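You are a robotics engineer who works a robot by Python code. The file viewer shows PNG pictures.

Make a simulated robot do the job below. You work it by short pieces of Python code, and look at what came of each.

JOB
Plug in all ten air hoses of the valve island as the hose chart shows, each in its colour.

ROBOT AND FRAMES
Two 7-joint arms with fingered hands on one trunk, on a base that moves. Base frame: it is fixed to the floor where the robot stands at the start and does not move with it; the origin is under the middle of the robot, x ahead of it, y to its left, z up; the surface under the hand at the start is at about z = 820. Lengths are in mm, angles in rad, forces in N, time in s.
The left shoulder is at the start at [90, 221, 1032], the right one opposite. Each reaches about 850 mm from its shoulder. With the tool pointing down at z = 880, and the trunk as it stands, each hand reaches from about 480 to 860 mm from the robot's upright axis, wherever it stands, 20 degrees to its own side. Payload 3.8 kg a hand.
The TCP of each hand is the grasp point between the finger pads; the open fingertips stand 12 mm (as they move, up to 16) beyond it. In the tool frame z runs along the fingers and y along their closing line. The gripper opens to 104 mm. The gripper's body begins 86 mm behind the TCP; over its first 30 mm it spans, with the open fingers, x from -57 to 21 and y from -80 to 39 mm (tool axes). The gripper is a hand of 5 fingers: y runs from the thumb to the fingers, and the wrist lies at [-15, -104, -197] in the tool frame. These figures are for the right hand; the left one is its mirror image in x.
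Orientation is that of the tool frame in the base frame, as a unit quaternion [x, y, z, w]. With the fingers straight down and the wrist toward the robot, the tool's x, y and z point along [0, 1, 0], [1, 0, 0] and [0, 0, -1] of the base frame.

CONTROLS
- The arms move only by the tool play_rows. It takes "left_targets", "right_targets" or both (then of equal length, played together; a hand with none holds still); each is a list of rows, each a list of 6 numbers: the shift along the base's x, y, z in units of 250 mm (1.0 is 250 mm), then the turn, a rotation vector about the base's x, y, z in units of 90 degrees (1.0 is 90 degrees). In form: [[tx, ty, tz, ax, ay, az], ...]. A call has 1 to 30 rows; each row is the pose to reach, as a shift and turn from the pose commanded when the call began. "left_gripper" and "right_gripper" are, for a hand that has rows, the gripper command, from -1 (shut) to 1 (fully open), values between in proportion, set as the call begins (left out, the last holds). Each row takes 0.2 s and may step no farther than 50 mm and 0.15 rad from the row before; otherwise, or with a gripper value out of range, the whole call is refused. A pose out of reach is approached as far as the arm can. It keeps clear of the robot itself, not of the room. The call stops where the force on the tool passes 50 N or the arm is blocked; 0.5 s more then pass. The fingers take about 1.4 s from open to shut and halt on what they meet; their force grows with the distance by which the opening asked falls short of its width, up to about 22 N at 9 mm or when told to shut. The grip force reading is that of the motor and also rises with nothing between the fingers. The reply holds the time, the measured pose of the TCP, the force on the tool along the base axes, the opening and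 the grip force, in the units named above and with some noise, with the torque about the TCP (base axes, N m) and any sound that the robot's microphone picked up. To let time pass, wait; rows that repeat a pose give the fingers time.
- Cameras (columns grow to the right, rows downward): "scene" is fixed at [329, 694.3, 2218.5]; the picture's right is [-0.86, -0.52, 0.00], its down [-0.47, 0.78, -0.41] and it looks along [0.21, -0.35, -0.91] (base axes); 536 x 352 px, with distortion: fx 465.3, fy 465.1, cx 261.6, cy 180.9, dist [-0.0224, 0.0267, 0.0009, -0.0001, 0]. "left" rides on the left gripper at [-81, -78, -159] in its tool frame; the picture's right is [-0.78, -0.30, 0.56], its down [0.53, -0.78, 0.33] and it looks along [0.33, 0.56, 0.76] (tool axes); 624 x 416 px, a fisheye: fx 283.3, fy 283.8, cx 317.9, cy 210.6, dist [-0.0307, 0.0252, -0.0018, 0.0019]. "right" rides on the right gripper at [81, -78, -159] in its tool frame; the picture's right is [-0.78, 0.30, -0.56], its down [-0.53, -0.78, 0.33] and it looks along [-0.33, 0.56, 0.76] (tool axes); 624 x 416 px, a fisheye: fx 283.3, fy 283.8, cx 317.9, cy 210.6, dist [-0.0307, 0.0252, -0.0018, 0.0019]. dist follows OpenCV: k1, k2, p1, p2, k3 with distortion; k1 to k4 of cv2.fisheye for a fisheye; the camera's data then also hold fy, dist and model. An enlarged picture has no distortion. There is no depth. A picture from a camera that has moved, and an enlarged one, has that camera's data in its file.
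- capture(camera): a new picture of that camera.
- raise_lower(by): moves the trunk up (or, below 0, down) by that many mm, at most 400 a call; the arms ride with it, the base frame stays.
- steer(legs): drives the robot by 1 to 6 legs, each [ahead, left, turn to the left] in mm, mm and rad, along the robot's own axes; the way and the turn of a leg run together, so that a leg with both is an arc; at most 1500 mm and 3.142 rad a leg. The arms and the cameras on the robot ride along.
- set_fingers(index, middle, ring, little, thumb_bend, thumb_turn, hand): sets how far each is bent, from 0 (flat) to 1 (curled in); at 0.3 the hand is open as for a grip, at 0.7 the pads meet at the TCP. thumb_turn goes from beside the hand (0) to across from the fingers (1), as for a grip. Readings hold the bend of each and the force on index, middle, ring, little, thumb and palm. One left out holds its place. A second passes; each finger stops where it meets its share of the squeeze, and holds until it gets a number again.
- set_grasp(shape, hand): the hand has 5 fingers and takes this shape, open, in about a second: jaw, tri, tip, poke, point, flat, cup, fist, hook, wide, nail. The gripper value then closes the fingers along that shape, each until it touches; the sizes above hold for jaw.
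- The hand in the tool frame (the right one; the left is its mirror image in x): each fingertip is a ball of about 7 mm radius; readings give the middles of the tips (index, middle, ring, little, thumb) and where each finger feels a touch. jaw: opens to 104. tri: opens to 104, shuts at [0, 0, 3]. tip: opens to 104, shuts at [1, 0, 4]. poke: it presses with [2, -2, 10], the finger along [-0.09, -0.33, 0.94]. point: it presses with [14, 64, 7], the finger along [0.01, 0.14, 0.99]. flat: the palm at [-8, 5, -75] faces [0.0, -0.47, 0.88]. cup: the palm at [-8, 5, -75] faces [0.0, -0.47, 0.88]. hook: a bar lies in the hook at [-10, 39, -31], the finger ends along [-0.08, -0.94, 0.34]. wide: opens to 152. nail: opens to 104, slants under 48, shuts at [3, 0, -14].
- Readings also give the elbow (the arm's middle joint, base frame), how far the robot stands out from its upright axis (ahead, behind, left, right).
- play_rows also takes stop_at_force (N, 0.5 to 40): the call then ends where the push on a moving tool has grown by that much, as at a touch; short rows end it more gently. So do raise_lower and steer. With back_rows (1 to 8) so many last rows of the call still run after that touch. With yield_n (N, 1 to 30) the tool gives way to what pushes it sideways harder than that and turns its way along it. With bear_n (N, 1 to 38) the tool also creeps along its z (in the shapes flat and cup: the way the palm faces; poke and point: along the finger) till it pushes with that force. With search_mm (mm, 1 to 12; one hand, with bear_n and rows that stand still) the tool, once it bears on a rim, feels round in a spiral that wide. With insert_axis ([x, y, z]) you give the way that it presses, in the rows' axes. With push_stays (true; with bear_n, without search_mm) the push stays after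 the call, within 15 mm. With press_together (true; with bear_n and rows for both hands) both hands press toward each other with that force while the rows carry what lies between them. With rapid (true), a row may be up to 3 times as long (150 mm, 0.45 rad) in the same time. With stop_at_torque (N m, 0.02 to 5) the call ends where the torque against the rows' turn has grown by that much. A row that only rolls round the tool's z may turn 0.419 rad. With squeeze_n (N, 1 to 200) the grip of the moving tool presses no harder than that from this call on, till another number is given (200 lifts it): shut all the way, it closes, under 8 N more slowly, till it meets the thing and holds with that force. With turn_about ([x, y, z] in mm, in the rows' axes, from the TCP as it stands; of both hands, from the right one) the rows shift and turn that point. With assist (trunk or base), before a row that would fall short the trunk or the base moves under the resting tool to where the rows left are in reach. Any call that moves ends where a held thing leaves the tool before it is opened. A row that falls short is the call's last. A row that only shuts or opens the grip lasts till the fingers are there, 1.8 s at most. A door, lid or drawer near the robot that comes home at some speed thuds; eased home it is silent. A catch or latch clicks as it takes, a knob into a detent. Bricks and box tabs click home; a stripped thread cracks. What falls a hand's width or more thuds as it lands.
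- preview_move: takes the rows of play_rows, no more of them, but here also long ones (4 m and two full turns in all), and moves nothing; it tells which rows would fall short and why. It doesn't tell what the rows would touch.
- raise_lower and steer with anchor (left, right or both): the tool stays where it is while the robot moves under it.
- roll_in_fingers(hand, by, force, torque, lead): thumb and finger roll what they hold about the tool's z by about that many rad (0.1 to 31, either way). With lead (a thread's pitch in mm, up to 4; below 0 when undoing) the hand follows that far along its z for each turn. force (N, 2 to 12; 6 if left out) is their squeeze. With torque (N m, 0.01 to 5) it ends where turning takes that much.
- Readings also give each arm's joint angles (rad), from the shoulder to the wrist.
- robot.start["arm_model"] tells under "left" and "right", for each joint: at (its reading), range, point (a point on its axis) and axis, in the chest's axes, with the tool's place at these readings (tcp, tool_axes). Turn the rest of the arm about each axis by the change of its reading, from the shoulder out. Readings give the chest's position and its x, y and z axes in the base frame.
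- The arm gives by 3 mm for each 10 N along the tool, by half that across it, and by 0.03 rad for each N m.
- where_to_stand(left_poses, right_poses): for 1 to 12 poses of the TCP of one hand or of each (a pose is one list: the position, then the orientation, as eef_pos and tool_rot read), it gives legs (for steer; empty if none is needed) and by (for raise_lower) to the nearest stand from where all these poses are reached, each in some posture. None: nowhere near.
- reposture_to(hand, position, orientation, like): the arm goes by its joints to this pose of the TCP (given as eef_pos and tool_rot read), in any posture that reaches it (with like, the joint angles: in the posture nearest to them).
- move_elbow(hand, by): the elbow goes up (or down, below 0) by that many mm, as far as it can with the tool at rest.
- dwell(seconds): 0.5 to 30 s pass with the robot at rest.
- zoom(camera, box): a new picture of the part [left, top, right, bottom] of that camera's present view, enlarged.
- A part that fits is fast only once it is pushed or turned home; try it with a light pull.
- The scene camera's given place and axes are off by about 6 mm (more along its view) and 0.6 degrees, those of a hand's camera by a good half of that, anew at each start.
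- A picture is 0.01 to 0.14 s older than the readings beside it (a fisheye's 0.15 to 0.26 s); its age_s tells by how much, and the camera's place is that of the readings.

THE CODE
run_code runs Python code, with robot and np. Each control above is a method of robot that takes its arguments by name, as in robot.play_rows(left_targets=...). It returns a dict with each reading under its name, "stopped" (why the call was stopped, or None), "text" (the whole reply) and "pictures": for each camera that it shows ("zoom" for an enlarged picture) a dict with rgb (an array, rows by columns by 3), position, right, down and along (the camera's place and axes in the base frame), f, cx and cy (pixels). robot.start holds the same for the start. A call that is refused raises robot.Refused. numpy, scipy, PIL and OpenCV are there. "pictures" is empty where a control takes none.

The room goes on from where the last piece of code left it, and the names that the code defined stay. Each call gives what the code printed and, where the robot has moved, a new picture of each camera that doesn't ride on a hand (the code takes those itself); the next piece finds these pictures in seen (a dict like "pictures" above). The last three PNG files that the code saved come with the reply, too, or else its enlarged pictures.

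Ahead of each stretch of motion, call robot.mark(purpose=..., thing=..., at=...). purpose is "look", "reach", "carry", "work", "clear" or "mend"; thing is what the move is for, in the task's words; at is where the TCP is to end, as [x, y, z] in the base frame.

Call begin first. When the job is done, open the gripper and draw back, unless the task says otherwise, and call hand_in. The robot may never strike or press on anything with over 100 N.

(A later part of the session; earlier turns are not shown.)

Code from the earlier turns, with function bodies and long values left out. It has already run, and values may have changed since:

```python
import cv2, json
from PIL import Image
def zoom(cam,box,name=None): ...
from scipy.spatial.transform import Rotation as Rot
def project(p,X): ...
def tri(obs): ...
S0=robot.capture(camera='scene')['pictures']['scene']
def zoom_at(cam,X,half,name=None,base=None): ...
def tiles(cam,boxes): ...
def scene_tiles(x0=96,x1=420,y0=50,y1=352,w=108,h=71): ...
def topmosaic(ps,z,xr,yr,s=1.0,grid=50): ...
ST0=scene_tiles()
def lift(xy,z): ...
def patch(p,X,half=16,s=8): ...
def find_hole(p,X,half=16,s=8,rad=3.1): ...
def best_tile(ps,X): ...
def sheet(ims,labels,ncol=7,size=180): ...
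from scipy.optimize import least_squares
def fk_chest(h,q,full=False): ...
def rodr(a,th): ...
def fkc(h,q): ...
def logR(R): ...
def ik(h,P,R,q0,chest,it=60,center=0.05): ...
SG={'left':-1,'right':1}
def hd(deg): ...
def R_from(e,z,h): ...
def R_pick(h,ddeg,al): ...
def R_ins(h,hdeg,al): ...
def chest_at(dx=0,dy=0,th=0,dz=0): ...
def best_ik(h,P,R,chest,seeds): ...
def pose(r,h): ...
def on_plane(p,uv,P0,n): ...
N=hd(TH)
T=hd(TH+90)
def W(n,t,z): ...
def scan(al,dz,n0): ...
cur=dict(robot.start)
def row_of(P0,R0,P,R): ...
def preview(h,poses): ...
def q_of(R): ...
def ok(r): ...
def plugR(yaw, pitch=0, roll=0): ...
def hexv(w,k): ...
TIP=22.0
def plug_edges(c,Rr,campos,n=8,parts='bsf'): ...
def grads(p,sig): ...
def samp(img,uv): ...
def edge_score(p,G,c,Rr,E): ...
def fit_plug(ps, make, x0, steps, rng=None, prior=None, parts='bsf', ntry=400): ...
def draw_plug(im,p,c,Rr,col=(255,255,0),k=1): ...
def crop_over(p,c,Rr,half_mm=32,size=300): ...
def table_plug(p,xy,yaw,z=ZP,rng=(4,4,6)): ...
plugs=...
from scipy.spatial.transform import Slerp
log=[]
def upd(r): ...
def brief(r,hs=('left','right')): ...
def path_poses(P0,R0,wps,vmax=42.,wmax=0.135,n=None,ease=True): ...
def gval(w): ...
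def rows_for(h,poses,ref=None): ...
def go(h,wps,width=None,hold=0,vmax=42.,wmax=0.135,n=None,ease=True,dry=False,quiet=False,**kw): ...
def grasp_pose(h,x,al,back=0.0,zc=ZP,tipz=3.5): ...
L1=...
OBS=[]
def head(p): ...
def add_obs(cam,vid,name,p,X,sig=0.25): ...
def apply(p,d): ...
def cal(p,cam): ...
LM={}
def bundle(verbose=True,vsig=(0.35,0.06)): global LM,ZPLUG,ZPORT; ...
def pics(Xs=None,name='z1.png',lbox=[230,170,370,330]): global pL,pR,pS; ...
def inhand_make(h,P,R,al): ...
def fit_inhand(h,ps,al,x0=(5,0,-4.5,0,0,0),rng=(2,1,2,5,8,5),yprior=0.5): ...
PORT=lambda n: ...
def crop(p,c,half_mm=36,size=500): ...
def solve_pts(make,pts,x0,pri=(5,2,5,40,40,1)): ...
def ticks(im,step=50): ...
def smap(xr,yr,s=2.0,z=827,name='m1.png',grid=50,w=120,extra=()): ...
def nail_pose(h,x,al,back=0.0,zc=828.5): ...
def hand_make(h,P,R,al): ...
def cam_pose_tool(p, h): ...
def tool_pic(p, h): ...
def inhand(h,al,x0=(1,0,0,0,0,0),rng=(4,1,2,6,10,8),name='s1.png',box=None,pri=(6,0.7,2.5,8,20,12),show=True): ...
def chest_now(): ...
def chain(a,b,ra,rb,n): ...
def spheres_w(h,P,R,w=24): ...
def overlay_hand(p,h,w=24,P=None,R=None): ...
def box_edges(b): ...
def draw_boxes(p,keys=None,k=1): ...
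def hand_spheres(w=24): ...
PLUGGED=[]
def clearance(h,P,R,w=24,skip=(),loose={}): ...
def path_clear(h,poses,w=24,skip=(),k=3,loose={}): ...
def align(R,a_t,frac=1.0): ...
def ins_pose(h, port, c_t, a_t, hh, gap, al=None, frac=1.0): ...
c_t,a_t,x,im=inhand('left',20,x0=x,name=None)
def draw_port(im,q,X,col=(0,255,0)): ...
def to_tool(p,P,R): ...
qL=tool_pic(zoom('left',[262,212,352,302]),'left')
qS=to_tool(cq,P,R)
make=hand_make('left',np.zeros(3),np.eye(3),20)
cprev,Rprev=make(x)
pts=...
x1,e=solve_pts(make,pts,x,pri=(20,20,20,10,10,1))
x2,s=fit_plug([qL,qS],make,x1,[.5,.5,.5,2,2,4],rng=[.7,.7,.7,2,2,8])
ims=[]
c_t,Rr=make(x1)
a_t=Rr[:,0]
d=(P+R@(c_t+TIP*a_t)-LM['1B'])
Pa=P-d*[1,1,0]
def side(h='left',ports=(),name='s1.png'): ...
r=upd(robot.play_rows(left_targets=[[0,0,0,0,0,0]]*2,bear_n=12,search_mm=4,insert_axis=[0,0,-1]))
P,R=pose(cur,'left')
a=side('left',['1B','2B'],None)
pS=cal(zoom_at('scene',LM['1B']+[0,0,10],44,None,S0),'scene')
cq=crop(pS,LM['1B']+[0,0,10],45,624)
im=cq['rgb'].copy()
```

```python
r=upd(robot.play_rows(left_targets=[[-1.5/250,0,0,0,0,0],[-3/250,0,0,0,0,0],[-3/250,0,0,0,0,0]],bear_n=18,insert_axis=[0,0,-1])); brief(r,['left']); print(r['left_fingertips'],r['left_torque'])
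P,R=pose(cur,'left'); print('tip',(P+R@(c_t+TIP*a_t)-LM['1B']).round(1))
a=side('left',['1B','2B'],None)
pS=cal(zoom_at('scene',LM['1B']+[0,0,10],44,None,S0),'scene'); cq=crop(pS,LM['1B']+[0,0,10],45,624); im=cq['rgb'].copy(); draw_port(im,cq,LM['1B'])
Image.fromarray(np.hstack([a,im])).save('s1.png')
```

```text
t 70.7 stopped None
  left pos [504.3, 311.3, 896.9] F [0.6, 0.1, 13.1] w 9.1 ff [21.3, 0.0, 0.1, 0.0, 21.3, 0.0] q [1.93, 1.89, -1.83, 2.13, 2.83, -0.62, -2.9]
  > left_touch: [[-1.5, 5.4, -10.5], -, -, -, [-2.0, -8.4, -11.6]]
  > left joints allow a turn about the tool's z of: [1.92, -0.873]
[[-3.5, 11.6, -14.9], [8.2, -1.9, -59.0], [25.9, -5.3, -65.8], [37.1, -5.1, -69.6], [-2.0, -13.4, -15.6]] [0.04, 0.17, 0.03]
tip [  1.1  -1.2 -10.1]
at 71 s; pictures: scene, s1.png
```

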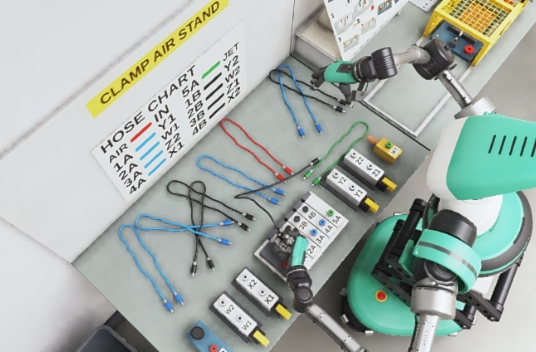

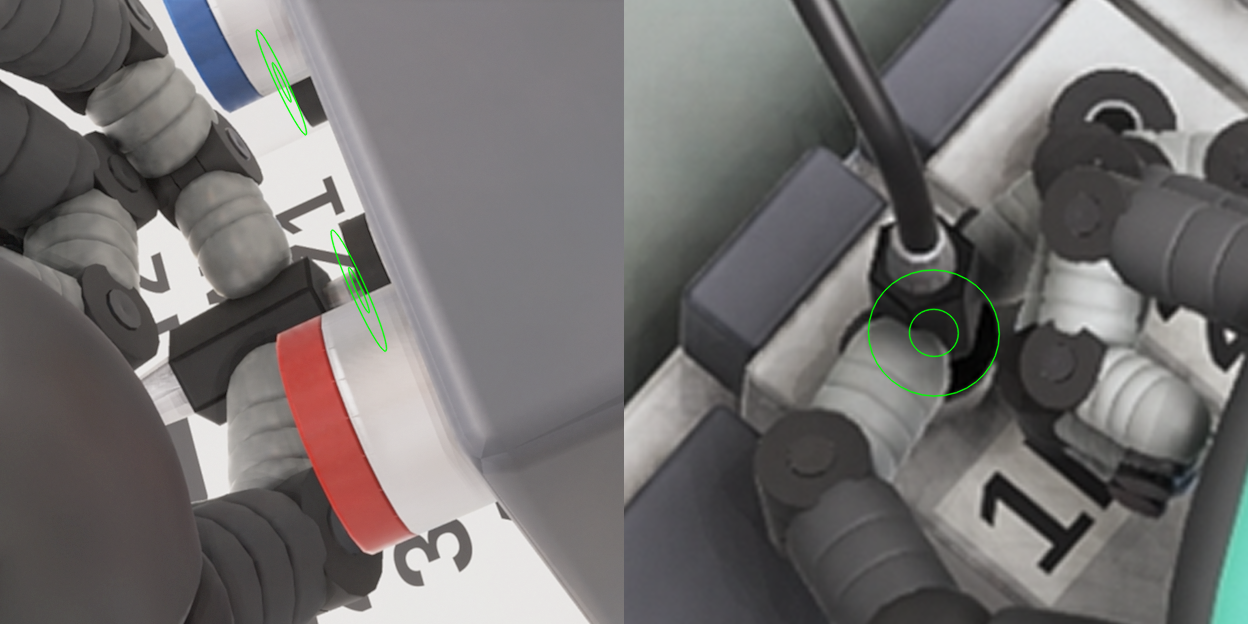

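```python
qL=cal(zoom('left',[270,205,360,295]),'left'); 
ims=[]
for q in (crop(qL,LM['1B']+[0,0,12],28,620),crop(pS,LM['1B']+[0,0,20],28,620)):
    im=(255*(q['rgb']/255.)**0.6).astype(np.uint8); im=ticks(im)
    for dz in (-2,3.5,27.5,37.5):
        u,v=project(q,LM['1B']+[0,0,dz]); cv2.drawMarker(im,(int(u),int(v)),(0,255,0),cv2.MARKER_CROSS,14,1)
    ims.append(im)
Image.fromarray(np.hstack(ims)).save('s1.png'); print(log[-1]['text'])
```

```text
time: 70.7
left_eef_pos: [504.3, 311.3, 896.9]
left_tool_rot: [0.797, -0.087, 0.594, 0.063]
left_ft_force: [0.6, 0.1, 13.1]
left_torque: [0.04, 0.17, 0.03]
left_gripper_width: 9.1
left_finger_force: 22.3
left_shape: nail
left_bend: [0.74, 1.0, 1.0, 1.0, 0.5, 1.0]
left_finger forces: [21.3, 0.0, 0.1, 0.0, 21.3, 0.0]
left_fingertips: [[-3.5, 11.6, -14.9], [8.2, -1.9, -59.0], [25.9, -5.3, -65.8], [37.1, -5.1, -69.6], [-2.0, -13.4, -15.6]]
left_touch: [[-1.5, 5.4, -10.5], -, -, -, [-2.0, -8.4, -11.6]]
left_joint angles: [1.929, 1.89, -1.829, 2.133, 2.831, -0.623, -2.897]
left_elbow: [26.3, 505.4, 1021.1]
right_eef_pos: [547.3, -58.6, 1108.0]
right_tool_rot: [0.707, 0.707, 0.0, 0.0]
right_ft_force: [0.1, 0.6, -0.4]
right_torque: [0.01, 0.01, 0.02]
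right_gripper_width: 103.8
right_finger_force: 0.1
right_shape: jaw
right_bend: [0.3, 0.3, 0.3, 0.3, 0.3, 0.97]
right_finger forces: [0.1, 0.0, 0.1, 0.0, 0.0, 0.0]
right_fingertips: [[5.5, 57.9, 3.0], [-11.0, 59.3, 3.6], [-27.5, 59.2, -0.2], [-43.6, 57.2, -19.2], [-0.2, -59.1, 2.4]]
right_joint angles: [2.098, 0.447, -1.045, 1.621, -1.937, 1.909, -2.128]
right_elbow: [353.3, -326.0, 1113.4]
left joints allow a turn about the tool's z of: [1.92, -0.873]
trunk travel left (down, up): [-123.0, 333.0]
robot x, y, heading: [-0.9, 1.7, -0.003]
stands out: [624.0, 316.0, 568.0, 402.0]
chest position: [51.3, -0.8, 1043.3]
chest axes: [[0.9597, 0.0001, -0.281], [0.0001, 1.0, 0.0008], [0.281, -0.0008, 0.9597]]
at 71 s; pictures: s1.png
```

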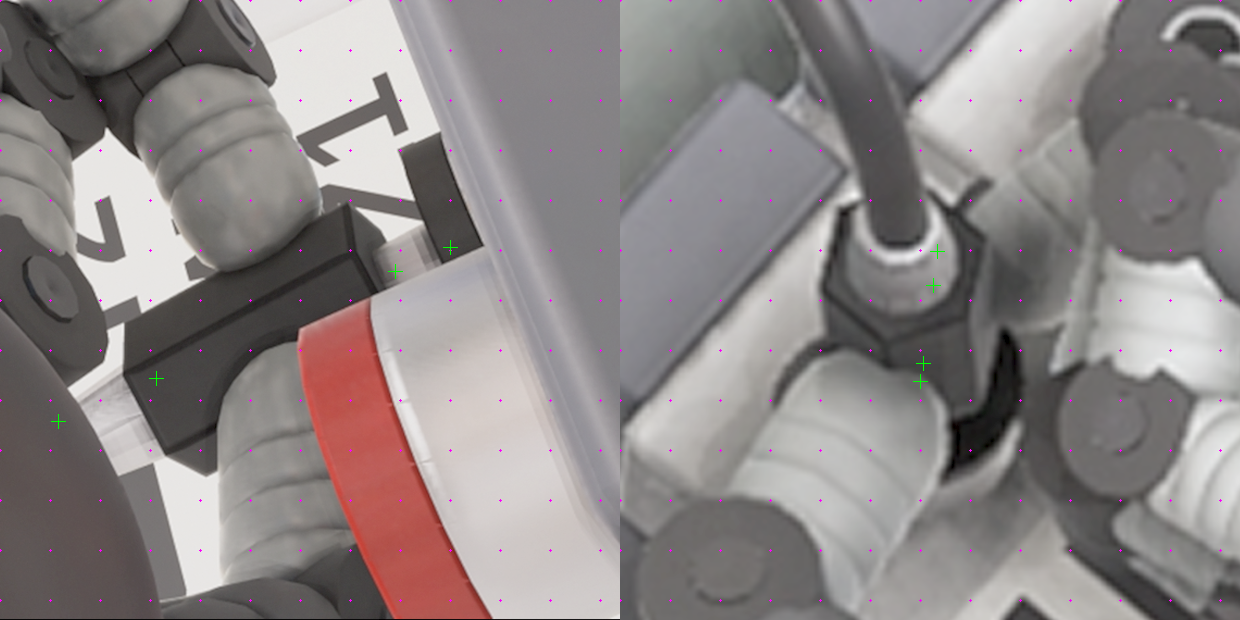

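```python
r=upd(robot.play_rows(left_targets=[[-1.2/250,0,0,0,0,0]]+[[-2.4/250,0,0,0,0,0]]*4,bear_n=26,insert_axis=[0,0,-1])); brief(r,['left']); print(r['left_fingertips'],r['left_torque'])
def check(h,port,name='s1.png',half=28):
    P,R=pose(cur,h)
    qL=cal(zoom(h,[262,205,352,295] if h=='left' else [284,205,374,295]),h); pS=cal(zoom_at('scene',LM[port]+[0,0,10],44,None,S0),'scene'); ims=[]
    for q in (crop(qL,P+R@[SG[h]*8,0,-10],half,520),crop(pS,LM[port]+[0,0,20],half,520)):
        im=(255*(q['rgb']/255.)**0.6).astype(np.uint8)
        for dz in (-1,23,33):
            u,v=project(q,LM[port]+[0,0,dz]); cv2.drawMarker(im,(int(u),int(v)),(0,255,0),cv2.MARKER_CROSS,14,2)
        ims.append(im)
    Image.fromarray(np.hstack(ims)).save(name)
check('left','1B')
```

```text
t 72.1 stopped None
  left pos [501.2, 313.4, 888.7] F [1.2, 1.0, 18.8] w 9.1 ff [25.0, 0.1, 0.1, 0.0, 21.7, 0.0] q [1.93, 1.89, -1.86, 2.13, 2.85, -0.62, -2.94]
  > left_mean force: [1.17, -0.37, 16.03]
  > left_touch: [[-1.6, 5.5, -8.5], -, -, -, [-1.1, -8.2, -11.2]]
  > right_mean force: [0.11, -0.46, 0.05]
  > left joints allow a turn about the tool's z of: [1.92, -0.698]
  > heard: snap
[[-3.5, 11.6, -14.9], [8.2, -1.9, -59.0], [25.9, -5.3, -65.8], [37.1, -5.1, -69.6], [0.3, -12.7, -14.6]] [-0.01, 0.16, 0.03]
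at 72 s; pictures: scene, s1.png
```

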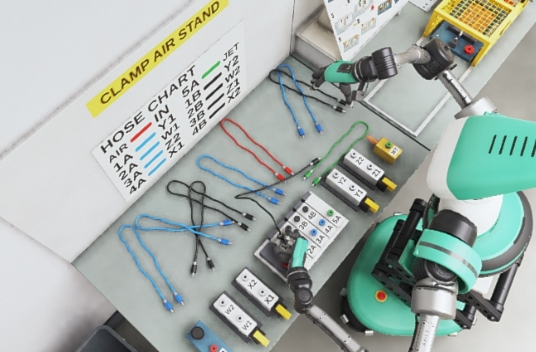

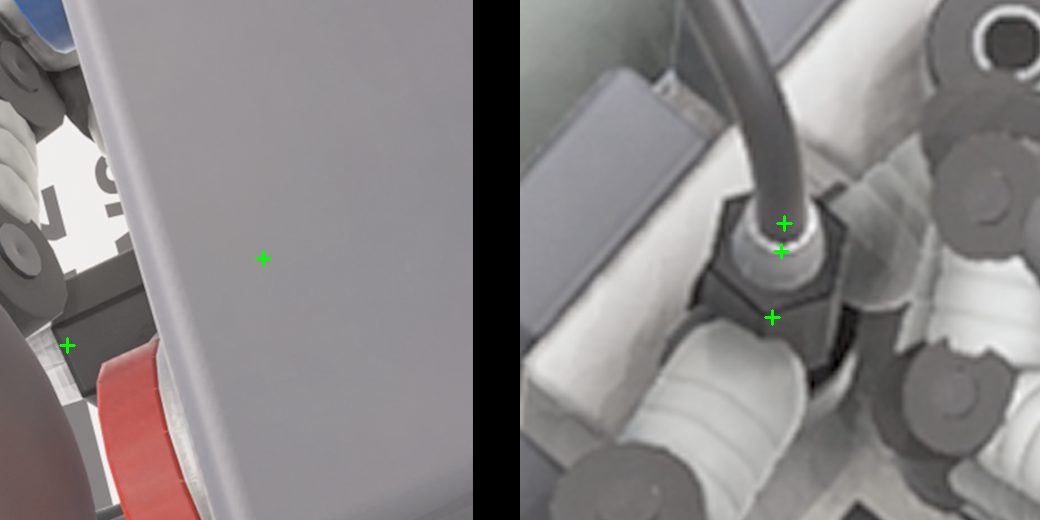

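```python
robot.mark(purpose='work',thing='light pull on the plug in 1B',at=[501,313,893])
r=upd(robot.play_rows(left_targets=[[0,0,0,0,0,0]]*4,bear_n=5,insert_axis=[0,0,1])); brief(r,['left']); print(r['left_fingertips'],r['left_torque'])
check('left','1B')
```

```text
t 73.2 stopped None
  left pos [504.7, 311.8, 894.3] F [0.6, -2.7, -9.5] w 8.4 ff [19.8, 0.1, 0.0, 0.0, 18.0, 0.0] q [1.93, 1.9, -1.84, 2.14, 2.83, -0.63, -2.91]
  > left_mean force: [0.63, -0.95, -0.35]
  > left_touch: [[-6.5, 6.4, -8.5], -, -, -, [-4.9, -8.8, -9.2]]
  > right_mean force: [0.01, 0.24, 0.15]
  > left joints allow a turn about the tool's z of: [1.92, -0.873]
[[-4.0, 11.4, -14.0], [8.2, -1.9, -59.0], [25.9, -5.3, -65.8], [37.1, -5.1, -69.6], [-3.3, -12.8, -14.8]] [-0.04, -0.15, 0.04]
at 73 s; pictures: scene, s1.png
```

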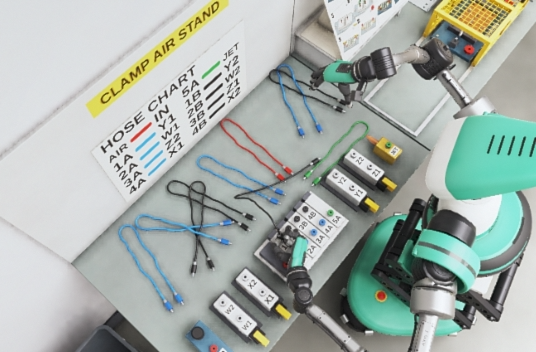

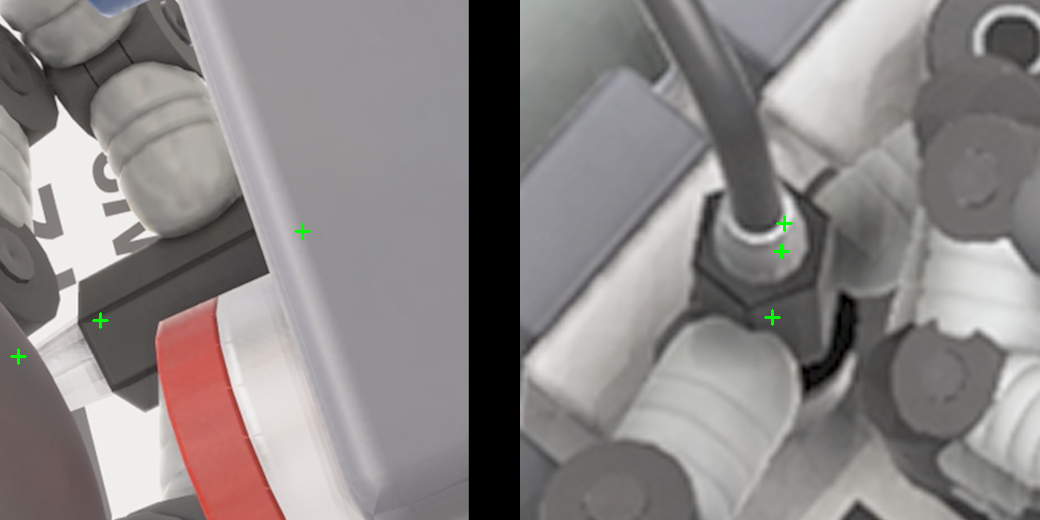

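```python
PLUGGED.append('1B')
ts,im=smap((330,920),(-290,560),1.6)
```

```text
at 73 s; pictures: m1.png
```

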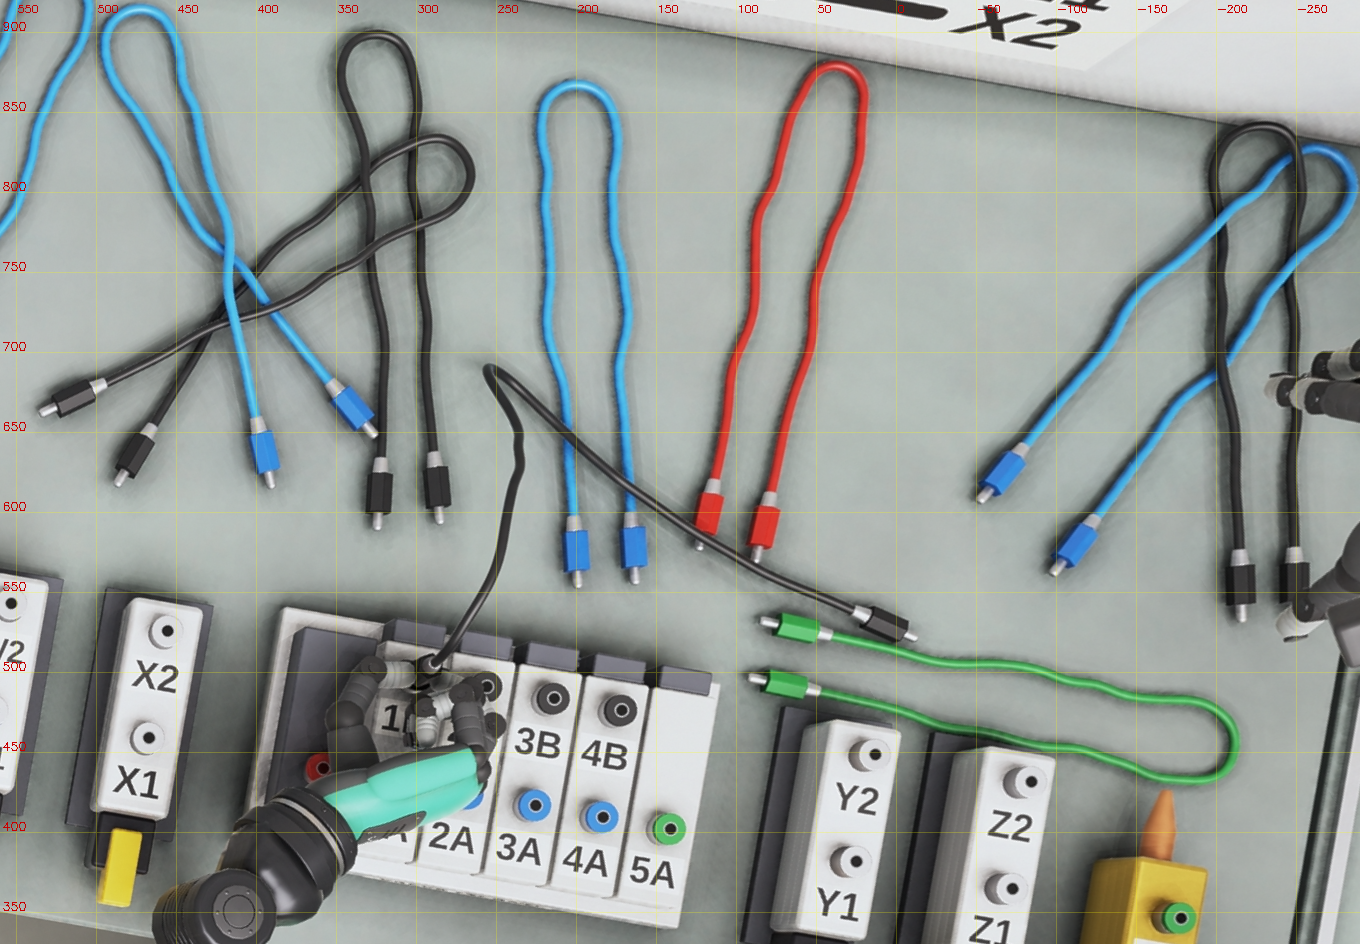

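```python
X=np.array([530,6,828.]); pR=cal(zoom_at('right',X,32),'right'); pS=cal(zoom_at('scene',X,44,None,S0),'scene')
make=lambda x:(np.array(x[:3]),plugR(x[3],x[4],x[5]))
x,s=fit_plug([pR,pS],make,[530,6,828,248,0,0],[1,1,1,3,3,8],rng=[3,3,2,6,6,30],ntry=1500); print(x.round(1),s); plugs['K3b']=(x[0],x[1],x[3])
ims=[]
for p in (pR,pS):
    q=crop(p,x[:3],55,620); im=(255*(q['rgb']/255.)**0.7).astype(np.uint8); draw_plug(im,q,*make(x)); ims.append(im)
Image.fromarray(np.hstack(ims)).save('s1.png')
for n in ['Ga','Gb','Ra','Rb','B3a','B3b','B4a','B4b','K4a','K4b','K2a','K2b','B2a','B2b','K1a','K1b']:
    g=np.array(plugs[n],float); 
    if n not in ('K3a','K3b'):
        xx,sc,im=table_plug(best_tile(ts,np.r_[g[:2],827]),g[:2]+[-2,-6],g[2],z=827.3,rng=(4,4,5)); plugs[n]=tuple(xx); print(n,xx.round(1),round(sc,2),'n,t',round(xx[:2]@N[:2]),round(xx[:2]@T[:2]))
```

```text
[530.1   6.5 825.2 248.4   3.4  -5.2] 0.29651554660395946
Ga [527.6  63.   77.6] 0.43 n,t 509 151
Gb [492.3  70.5  77.8] 0.43 n,t 473 152
Ra [598.2 118.7 166.7] 0.31 n,t 570 218
Rb [590.4  83.5 166.8] 0.42 n,t 568 182
B3a [575.2 200.5 184.1] 0.34 n,t 533 295
B3b [577.6 164.6 184.1] 0.32 n,t 542 260
B4a [624.3 -66.1 141. ] 0.4 n,t 626 40
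B4b [ 579.3 -111.1  142.8] 0.4 n,t 590 -12
K4a [ 554.2 -214.7  182.7] 0.42 n,t 582 -118
K4b [ 556.1 -249.2  185.6] 0.29 n,t 590 -152
K2a [611.4 323.3 176.8] 0.41 n,t 548 422
K2b [615.  287.2 185.4] 0.4 n,t 558 387
B2a [637.  395.3 192.4] 0.33 n,t 561 497
B2b [664.2 339.9 220.2] 0.42 n,t 597 447
K1a [671.3 514.7 114.6] 0.46 n,t 575 620
K1b [635.9 476.1 149. ] 0.4 n,t 547 576
at 73 s; pictures: s1.png
```

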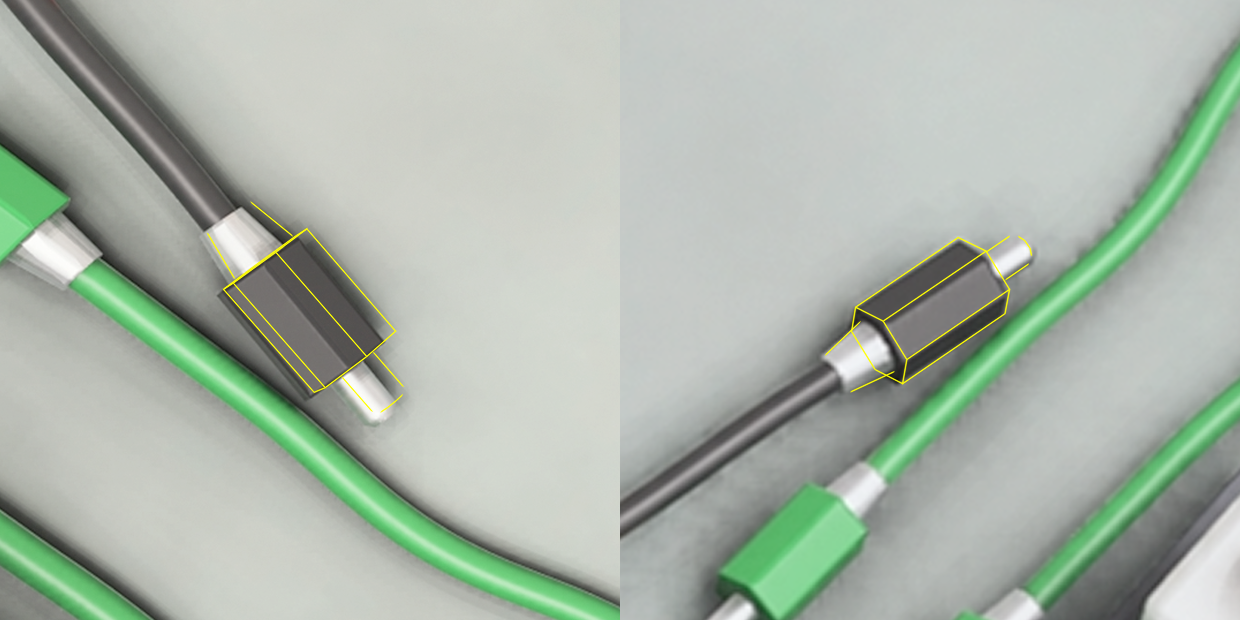

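```python
ts2,im=smap((220,760),(-560,-100),1.6,z=821)
pR=cal(zoom('right',[230,300,420,416]),'right')
Image.fromarray(topmosaic([pR],821,(220,760),(-560,-100),1.6)).save('m2.png')
Image.fromarray(cv2.resize(L1['rgb'][0:140,200:460],None,fx=4,fy=4,interpolation=cv2.INTER_CUBIC)).save('z1.png')
```

```text
at 73 s; pictures: m1.png, m2.png, z1.png
```

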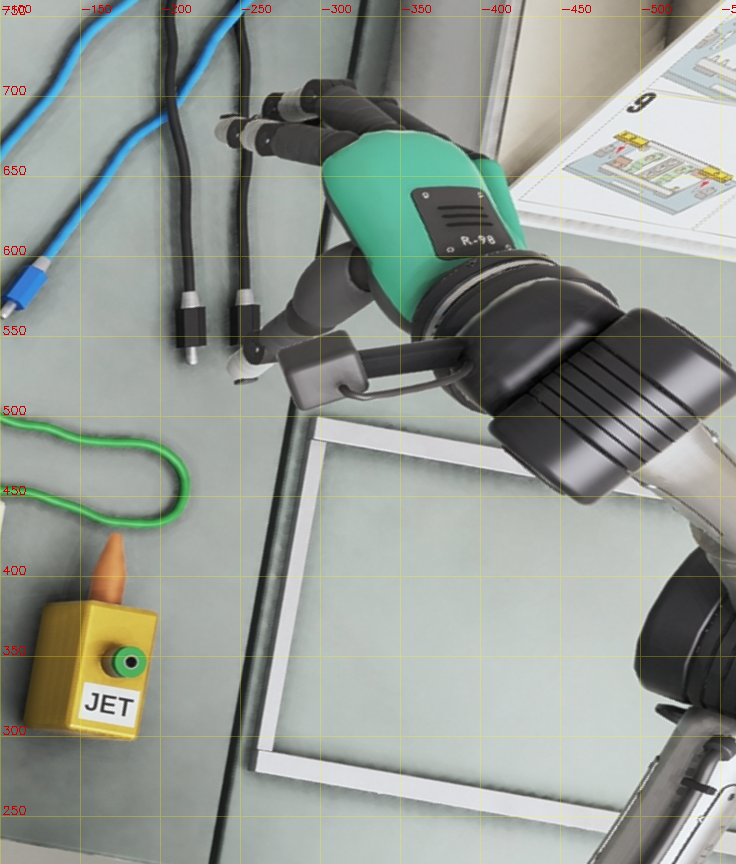

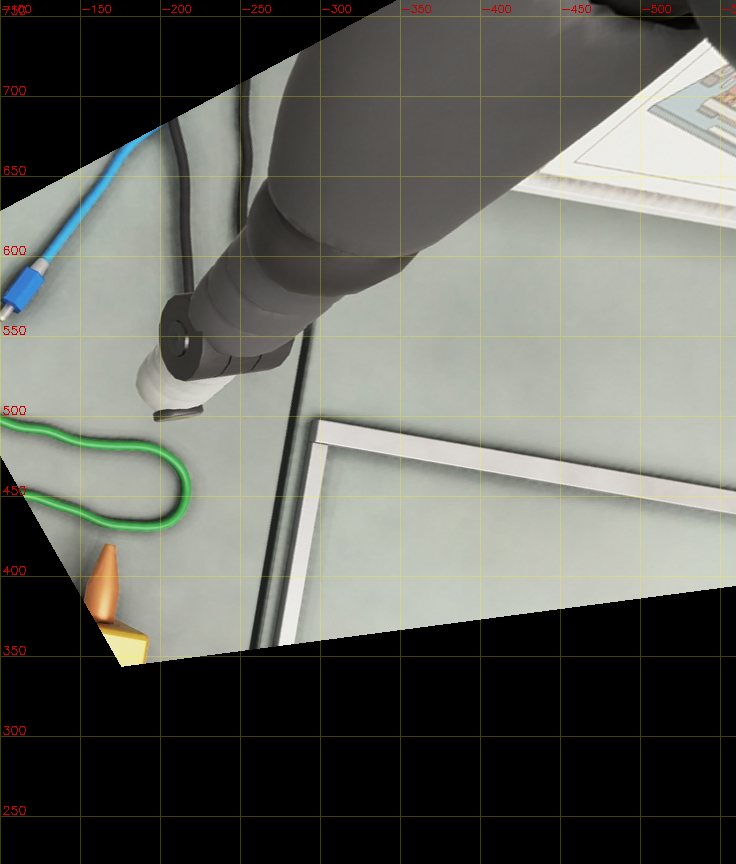

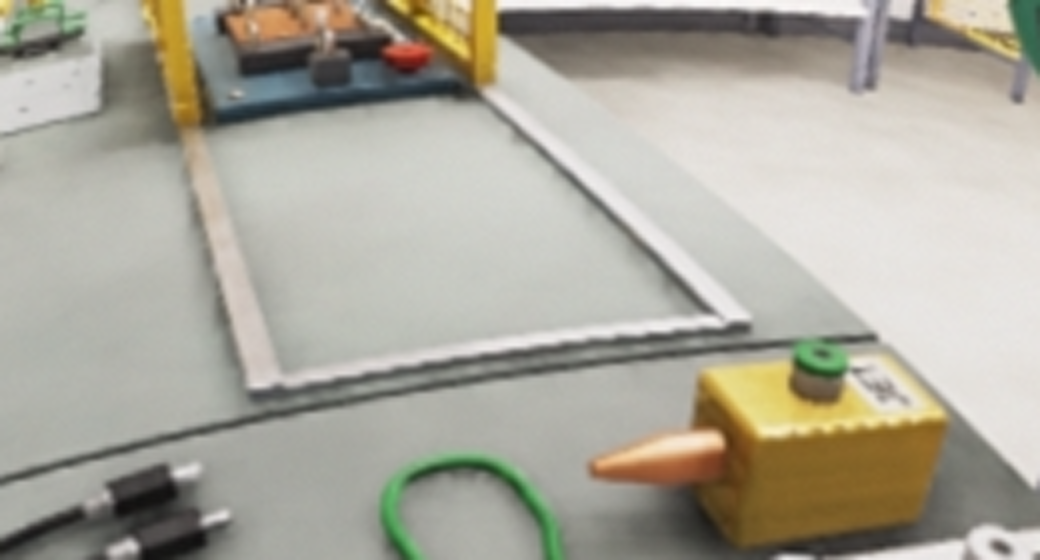

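```python
def hdir(R):
    v=R[:,2]*[1,1,0]; return v/np.linalg.norm(v)
P,R=pose(cur,'left')
robot.mark(purpose='clear',thing='plug in 1B',at=[float(v) for v in P-hdir(R)*28+[0,0,30]])
ps=[(P+[0,0,-1.5],R)]*2+path_poses(P+[0,0,-1.5],R,[(P-hdir(R)*14+[0,0,5],R),(P-hdir(R)*28+[0,0,32],R)],vmax=16,ease=False)
print(path_clear('left',ps[2:],w=36))
r=upd(robot.play_rows(left_targets=rows_for('left',ps),left_gripper=gval(24))); brief(r,['left'])
P,R=pose(cur,'left')
xk=plugs['K3b']; Rg=R_pick('left',xk[2],20)
th=np.array([xk[0],xk[1],0])-hd(xk[2])*17-Rg[:,1]*15.5+[0,0,831+35]      # thumb tip middle over the gap
Ppre=th-Rg@np.array([0,-40,2.5]); mid=Slerp([0,1],Rot.from_matrix([R,Rg]))
wps=[(np.array([462,240,975.]),mid(0.3).as_matrix()),(Ppre+[-25,45,75],mid(0.85).as_matrix()),(Ppre,Rg)]
print(Ppre,path_clear('left',path_poses(P,R,wps,vmax=10,wmax=0.04),w=80,k=4)); r=go('left',wps,dry=True)
if ok(r):
    robot.mark(purpose='reach',thing='black hose plug for Y2',at=[float(v) for v in Ppre-[0,0,35]])
    r=go('left',wps,width=66,hold=1); print(r['left_fingertips'],r['left_elbow'])
    pics(lbox=[200,140,400,380])
```

```text
[(7.6, 'P1B', 'idx', 0), (8.2, 'cIN', 'thumb', 0), (13.5, 'c2B', 'idx', 0)]
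t 74.8 stopped None
  left pos [473.4, 319.3, 926.7] F [-0.4, -0.3, -0.4] w 22.7 ff [0.0, 0.0, 0.0, 0.0, 0.1, 0.1] q [2.12, 2.04, -1.86, 2.22, 2.63, -0.74, -2.65]
  > left joints allow a turn about the tool's z of: [1.571, -1.222]
[559.43663612  14.14903618 868.34923155] [(31.3, 'Y', 'thumb', 53), (36.5, 'h1B', 'thumb', 6), (38.0, 'P1B', 'thumb', 2), (38.7, 'cIN', 'thumb', 0)]
17 rows: every row is in reach
t 79.4 stopped None
  left pos [560.9, 14.3, 870.6] F [-0.1, -0.4, 0.7] w 65.6 ff [0.0, 0.1, 0.0, 0.0, 0.0, 0.1] q [1.53, 0.72, -1.12, 1.88, 1.2, -1.16, 0.84]
  > left joints allow a turn about the tool's z of: [2.269, -1.92]
[[0.3, 40.0, -1.2], [8.2, -4.0, -47.6], [24.7, -7.1, -56.1], [37.3, -7.9, -62.3], [0.1, -40.6, -0.1]] [321.2, 392.1, 964.2]
at 79 s; pictures: scene, z1.png
```

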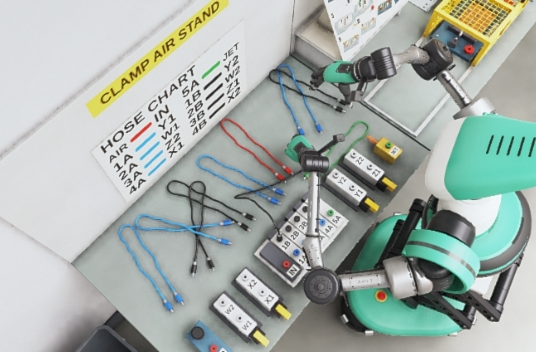

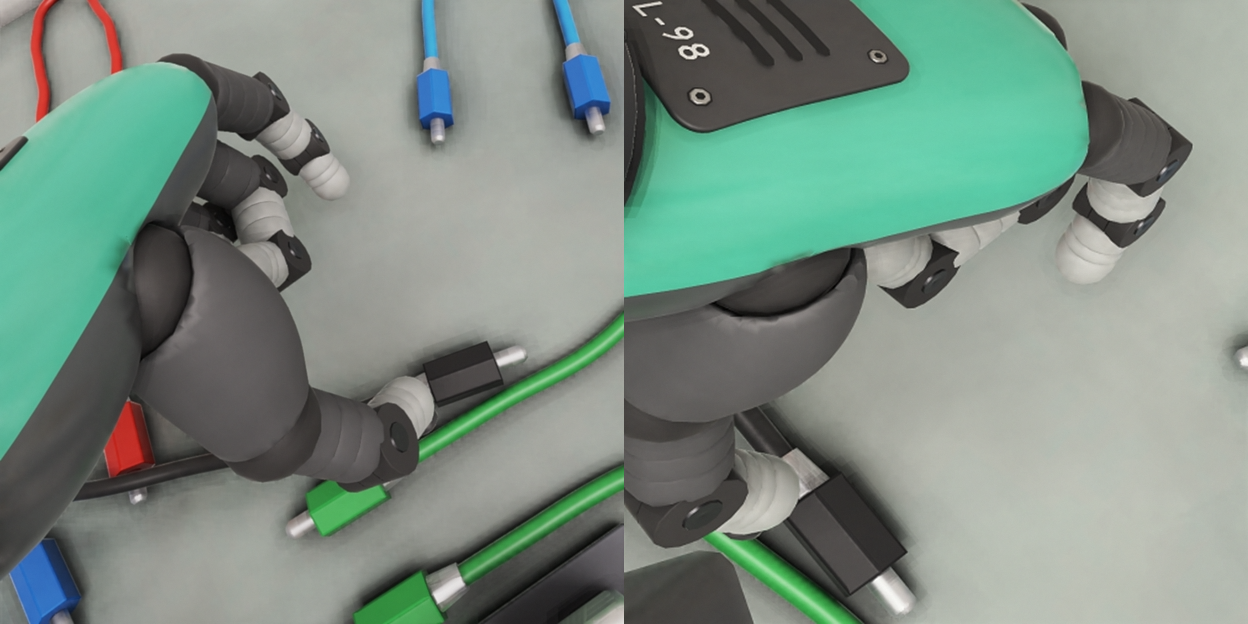

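```python
nview=[3]
def look_ports(h,names,half=40,add=True,base=None):
    base=base or robot.capture(camera=h)['pictures'][h]; vid='%s%d'%(h,nview[0]); nview[0]+=1; out={}
    for n in names:
        q0=cal(base,h); v=LM[n]-q0['position']
        if v@q0['along']/np.linalg.norm(v)<0.45: continue
        u,w=project(q0,LM[n])
        if not(20<u<604 and 20<w<396): continue
        p=zoom(h,[u-20,w-20,u+20,w+20]); q=cal(p,h); Pp,sc,im=find_hole(q,LM[n],half=10,rad=3.55); out[n]=((Pp-LM[n])[:2].round(1).tolist(),round(sc,2))
        if sc>0.86 and add: OBS.append((h,vid,n,head(p),project(q,Pp),0.25))
    return out
print(look_ports('left',['Y2','Y1','Z2','Z1','JET','5A','4A','4B','3B']))
def look_plug(h,g,rng=(4,4,6),half=36,z=None):
    X=np.array([g[0],g[1],ZPLUG]); p=cal(zoom_at(h,X,half),h); x,sc,im=table_plug(p,g[:2],g[2],z=z or ZPLUG,rng=rng); return x,sc,im,p
vid='left%d'%(nview[0]-1); ims=[]
for n in ['Gb','B4a','B4b','K3b']:
    x,sc,im,p=look_plug('left',plugs[n]); print(n,(x-plugs[n]).round(1),round(sc,2)); ims.append(im)
    if n!='K3b':
        hp=head(p); raw=head(zoom_at('left',np.array([plugs[n][0],plugs[n][1],ZPLUG]),36)); OBS.append(('left',vid,n,raw,project(p,np.array([x[0],x[1],ZPLUG])),0.4))
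        X=np.array([plugs[n][0],plugs[n][1],827.3]); tile=best_tile(ST0,X); q=cal(tile,'scene'); xs,sc,_=table_plug(q,plugs[n][:2],plugs[n][2],z=827.3,rng=(2,2,3)); OBS.append(('scene','scene0',n,head(tile),project(q,np.array([xs[0],xs[1],827.3])),0.4))
    else: xk=x
s=bundle(); print(xk, LM['Y2'].round(1), LM['1B'].round(1))
Image.fromarray(np.hstack(ims)).save('s1.png')
```

```text
{'Z2': ([-1.8, 0.3], 0.9)}
Gb [-1.3  2.   0.3] 0.4
B4a [-1.   1.  -0.2] 0.38
B4b [-1.2  0.5 -0. ] 0.41
K3b [-1.3  2.6 -1.8] 0.32
scene [-0.38 -2.12 11.65 -0.08 -0.28 -0.25] +- [2.54 2.84 3.47 0.11 0.1  0.11]
left [ 2.03 -0.91 -4.04 -0.12 -0.18 -0.12] +- [0.65 1.33 1.25 0.07 0.09 0.1 ]
right [-1.02  0.47  3.11 -0.35 -0.15 -0.11] +- [1.46 1.32 1.34 0.16 0.16 0.16]
z [885.74 828.55] [2.11 2.31] rms 0.27 worst [('scene0', 'f_2idxPIP', np.float64(1.63)), ('scene0', 'f_2idxDIP', np.float64(0.9)), ('scene0', 'f_idxPIP', np.float64(0.82)), ('scene0', 'f_midDIP', np.float64(0.69))]
views {'left1': np.float64(0.74)}
K3a [547.1  16.5 828.6] [0.56 0.62 2.32]
[528.8123139    9.13558248 246.60472137] [443.2  41.3 885.8] [491.4 313.1 885.7]
at 79 s; pictures: s1.png
```

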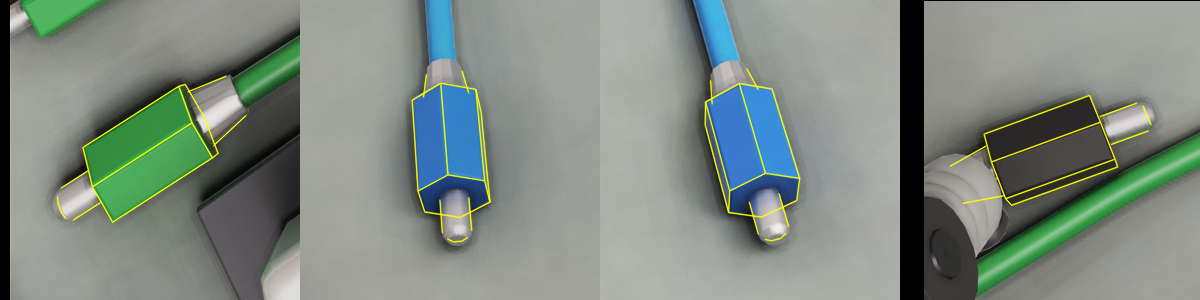

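```python
import inspect
_ls=least_squares
def least_squares(f,x0,**k):
    if k.get('loss')=='soft_l1' and len(x0)>40:
        return _ls(lambda x:np.r_[f(x),(x[18]-884.0)/0.6,(x[19]-827.0)/0.7],x0,**k)
    return _ls(f,x0,**k)
s=bundle(); print(LM['Y2'].round(1), LM['1B'].round(1))
xk,sc,im,p=look_plug('left',xk,rng=(2,2,3)); print(xk.round(1))
Rg=R_pick('left',xk[2],20); tipT=np.array([0.1,-40.6,-0.1])
th=np.array([xk[0],xk[1],0])-hd(xk[2])*13-Rg[:,1]*16.5
P0=th+[0,0,838]-Rg@tipT; print(P0)
r=go('left',[(P0+[0,0,6],Rg)],vmax=14,quiet=True)
r=go('left',[(P0+[0,0,-6],Rg)],vmax=4,stop_at_force=2.0); print(r['left_fingertips']); P,R=pose(cur,'left'); print('thumb',(P+R@np.array(r['left_fingertips'][4])).round(1))
pics(lbox=[200,140,400,380])
```

```text
scene [-0.6  -1.36 10.71 -0.07 -0.28 -0.26] +- [2.53 2.65 3.2  0.1  0.1  0.11]
left [ 2.3   0.01 -3.19 -0.12 -0.18 -0.13] +- [0.54 0.57 0.56 0.07 0.09 0.1 ]
right [-1.76  0.8   3.71 -0.34 -0.13 -0.11] +- [1.11 1.26 1.1  0.16 0.16 0.16]
z [884.18 826.93] [0.48 0.53] rms 0.27 worst [('scene0', 'f_2idxPIP', np.float64(1.61)), ('scene0', 'f_2idxDIP', np.float64(0.92)), ('scene0', 'f_idxPIP', np.float64(0.82)), ('scene0', 'f_midDIP', np.float64(0.69))]
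views {'left1': np.float64(0.71)}
K3a [546.9  16.8 827. ] [0.53 0.53 0.6 ]
[442.9  41.6 884.2] [491.2 313.8 884.2]
[528.9   8.3 247.8]
[556.03136847  11.10581682 837.94023275]
t 83.1 stopped stopped in row 5 (left hand): the force on the tool changed by as much as was asked; the commanded pose now lies on the row's line, as far along as the tool got
  left pos [555.2, 10.5, 832.6] F [-0.6, 0.3, 1.6] w 65.4 ff [0.0, 0.0, 0.1, 0.1, 0.0, 0.0] q [1.45, 0.73, -1.15, 1.9, 1.13, -1.09, 0.84]
  > left joints allow a turn about the tool's z of: [3.142, -2.793]
  > stopped in row 5 (left hand): the force on the tool changed by as much as was asked; the commanded pose now lies on the row's line, as far along as the tool got
[[0.3, 40.0, -1.2], [8.2, -4.0, -47.6], [24.7, -7.1, -56.1], [37.3, -7.9, -62.3], [-0.1, -39.2, -2.1]]
thumb [519.1  25.9 834.5]
at 83 s; pictures: scene, z1.png
```

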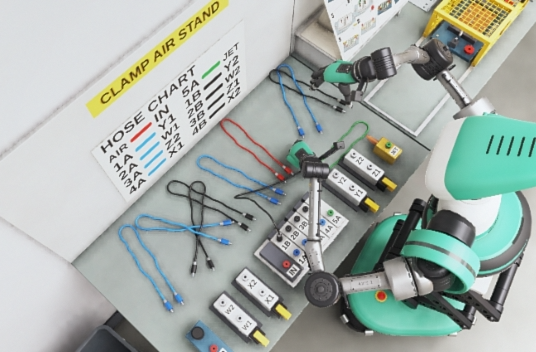

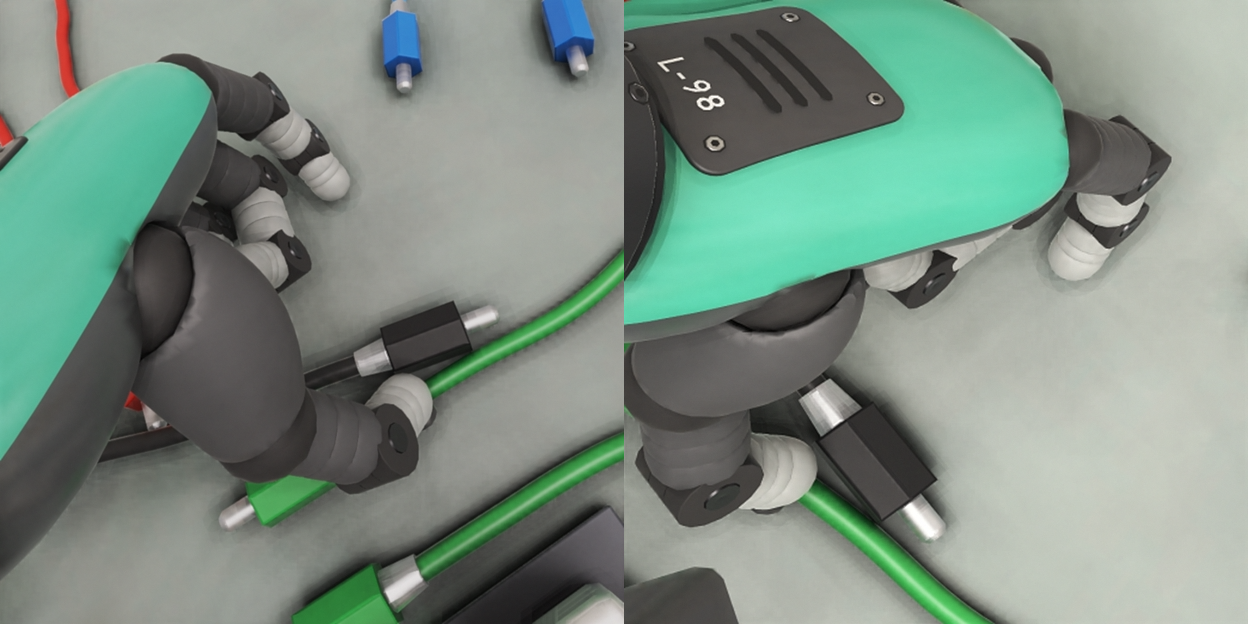

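```python
robot.mark(purpose='work',thing='slide the black plug clear of the green hose',at=[float(v) for v in P+Rg[:,1]*42+hd(xk[2])*11])
y=Rg[:,1]; d=hd(xk[2])
wps=[(P+[0,0,3.5]+d*3,Rg),(P+y*9+d*8+[0,0,3.5],Rg),(P+y*17+d*11+[0,0,0.5],Rg),(P+y*43+d*11+[0,0,0.5],Rg)]
r=go('left',wps,vmax=9,hold=1)
pics(lbox=[200,140,400,380])
xk2,sc,im,p=look_plug('left',(xk[0]+y[0]*39,xk[1]+y[1]*39,xk[2]),rng=(8,8,20),half=45); print(xk2.round(1),sc); Image.fromarray(im).save('s1.png')
```

```text
t 85.5 stopped None
  left pos [590.5, -16.1, 833.1] F [-0.6, -1.0, 2.2] w 65.4 ff [0.0, 0.1, 0.0, 0.0, 0.2, 0.0] q [1.49, 0.59, -1.16, 1.72, 1.12, -1.1, 0.78]
  > left joints allow a turn about the tool's z of: [1.92, -2.269]
[570.1  -3.5 259.7] 0.1605867817342541
at 86 s; pictures: scene, z1.png, s1.png
```

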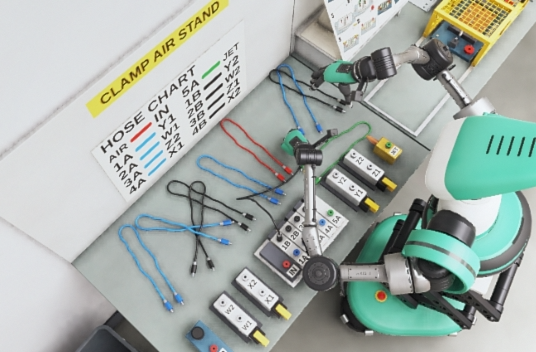

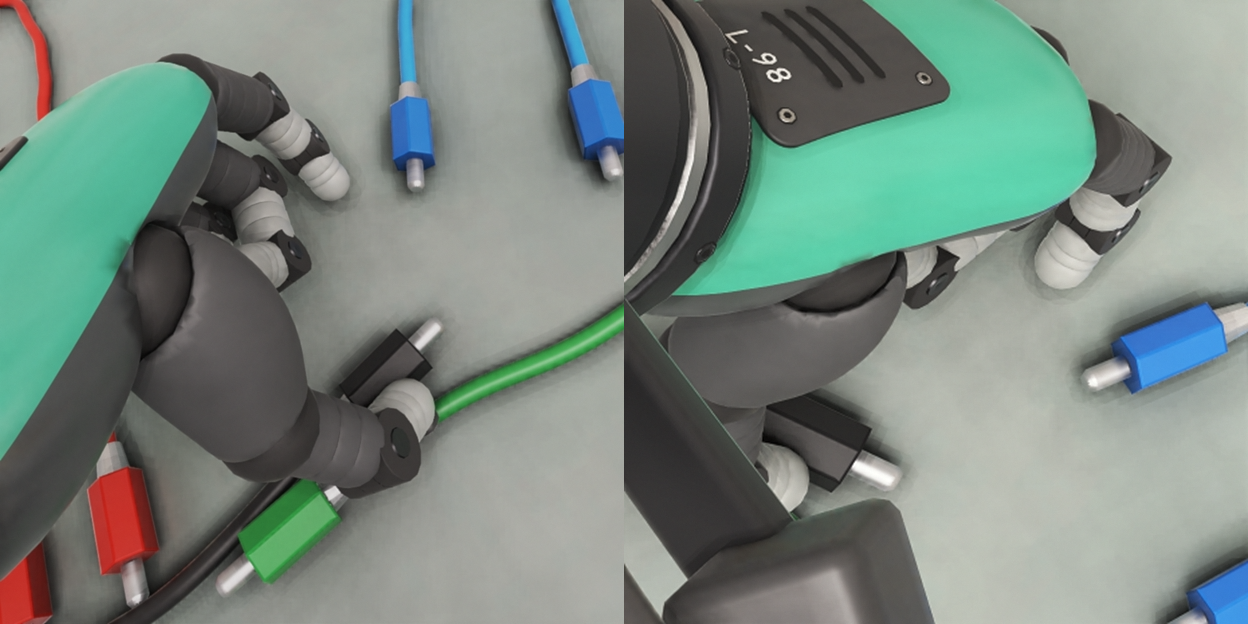

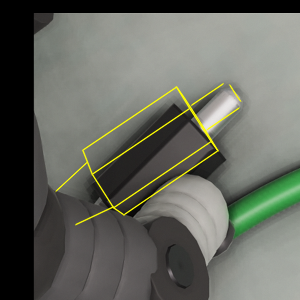

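```python
pL=cal(zoom('left',[260,150,500,400]),'left'); pR=cal(zoom('right',[100,180,300,400]),'right')
Image.fromarray(np.hstack([topmosaic([pL],826,(430,680),(-150,160),2.2),topmosaic([pR],826,(430,680),(-150,160),2.2)])).save('m2.png')
ts,im=smap((430,720),(-260,260),2.0)
print(cur['left_fingertips'],cur.get('left_touch'))
```

```text
[[0.3, 40.0, -1.2], [8.2, -4.0, -47.6], [24.7, -7.1, -56.1], [37.3, -7.9, -62.3], [0.4, -41.4, -1.9]] [[-6.5, 6.4, -8.5], None, None, None, [-4.9, -8.8, -9.2]]
at 86 s; pictures: m2.png, m1.png
```

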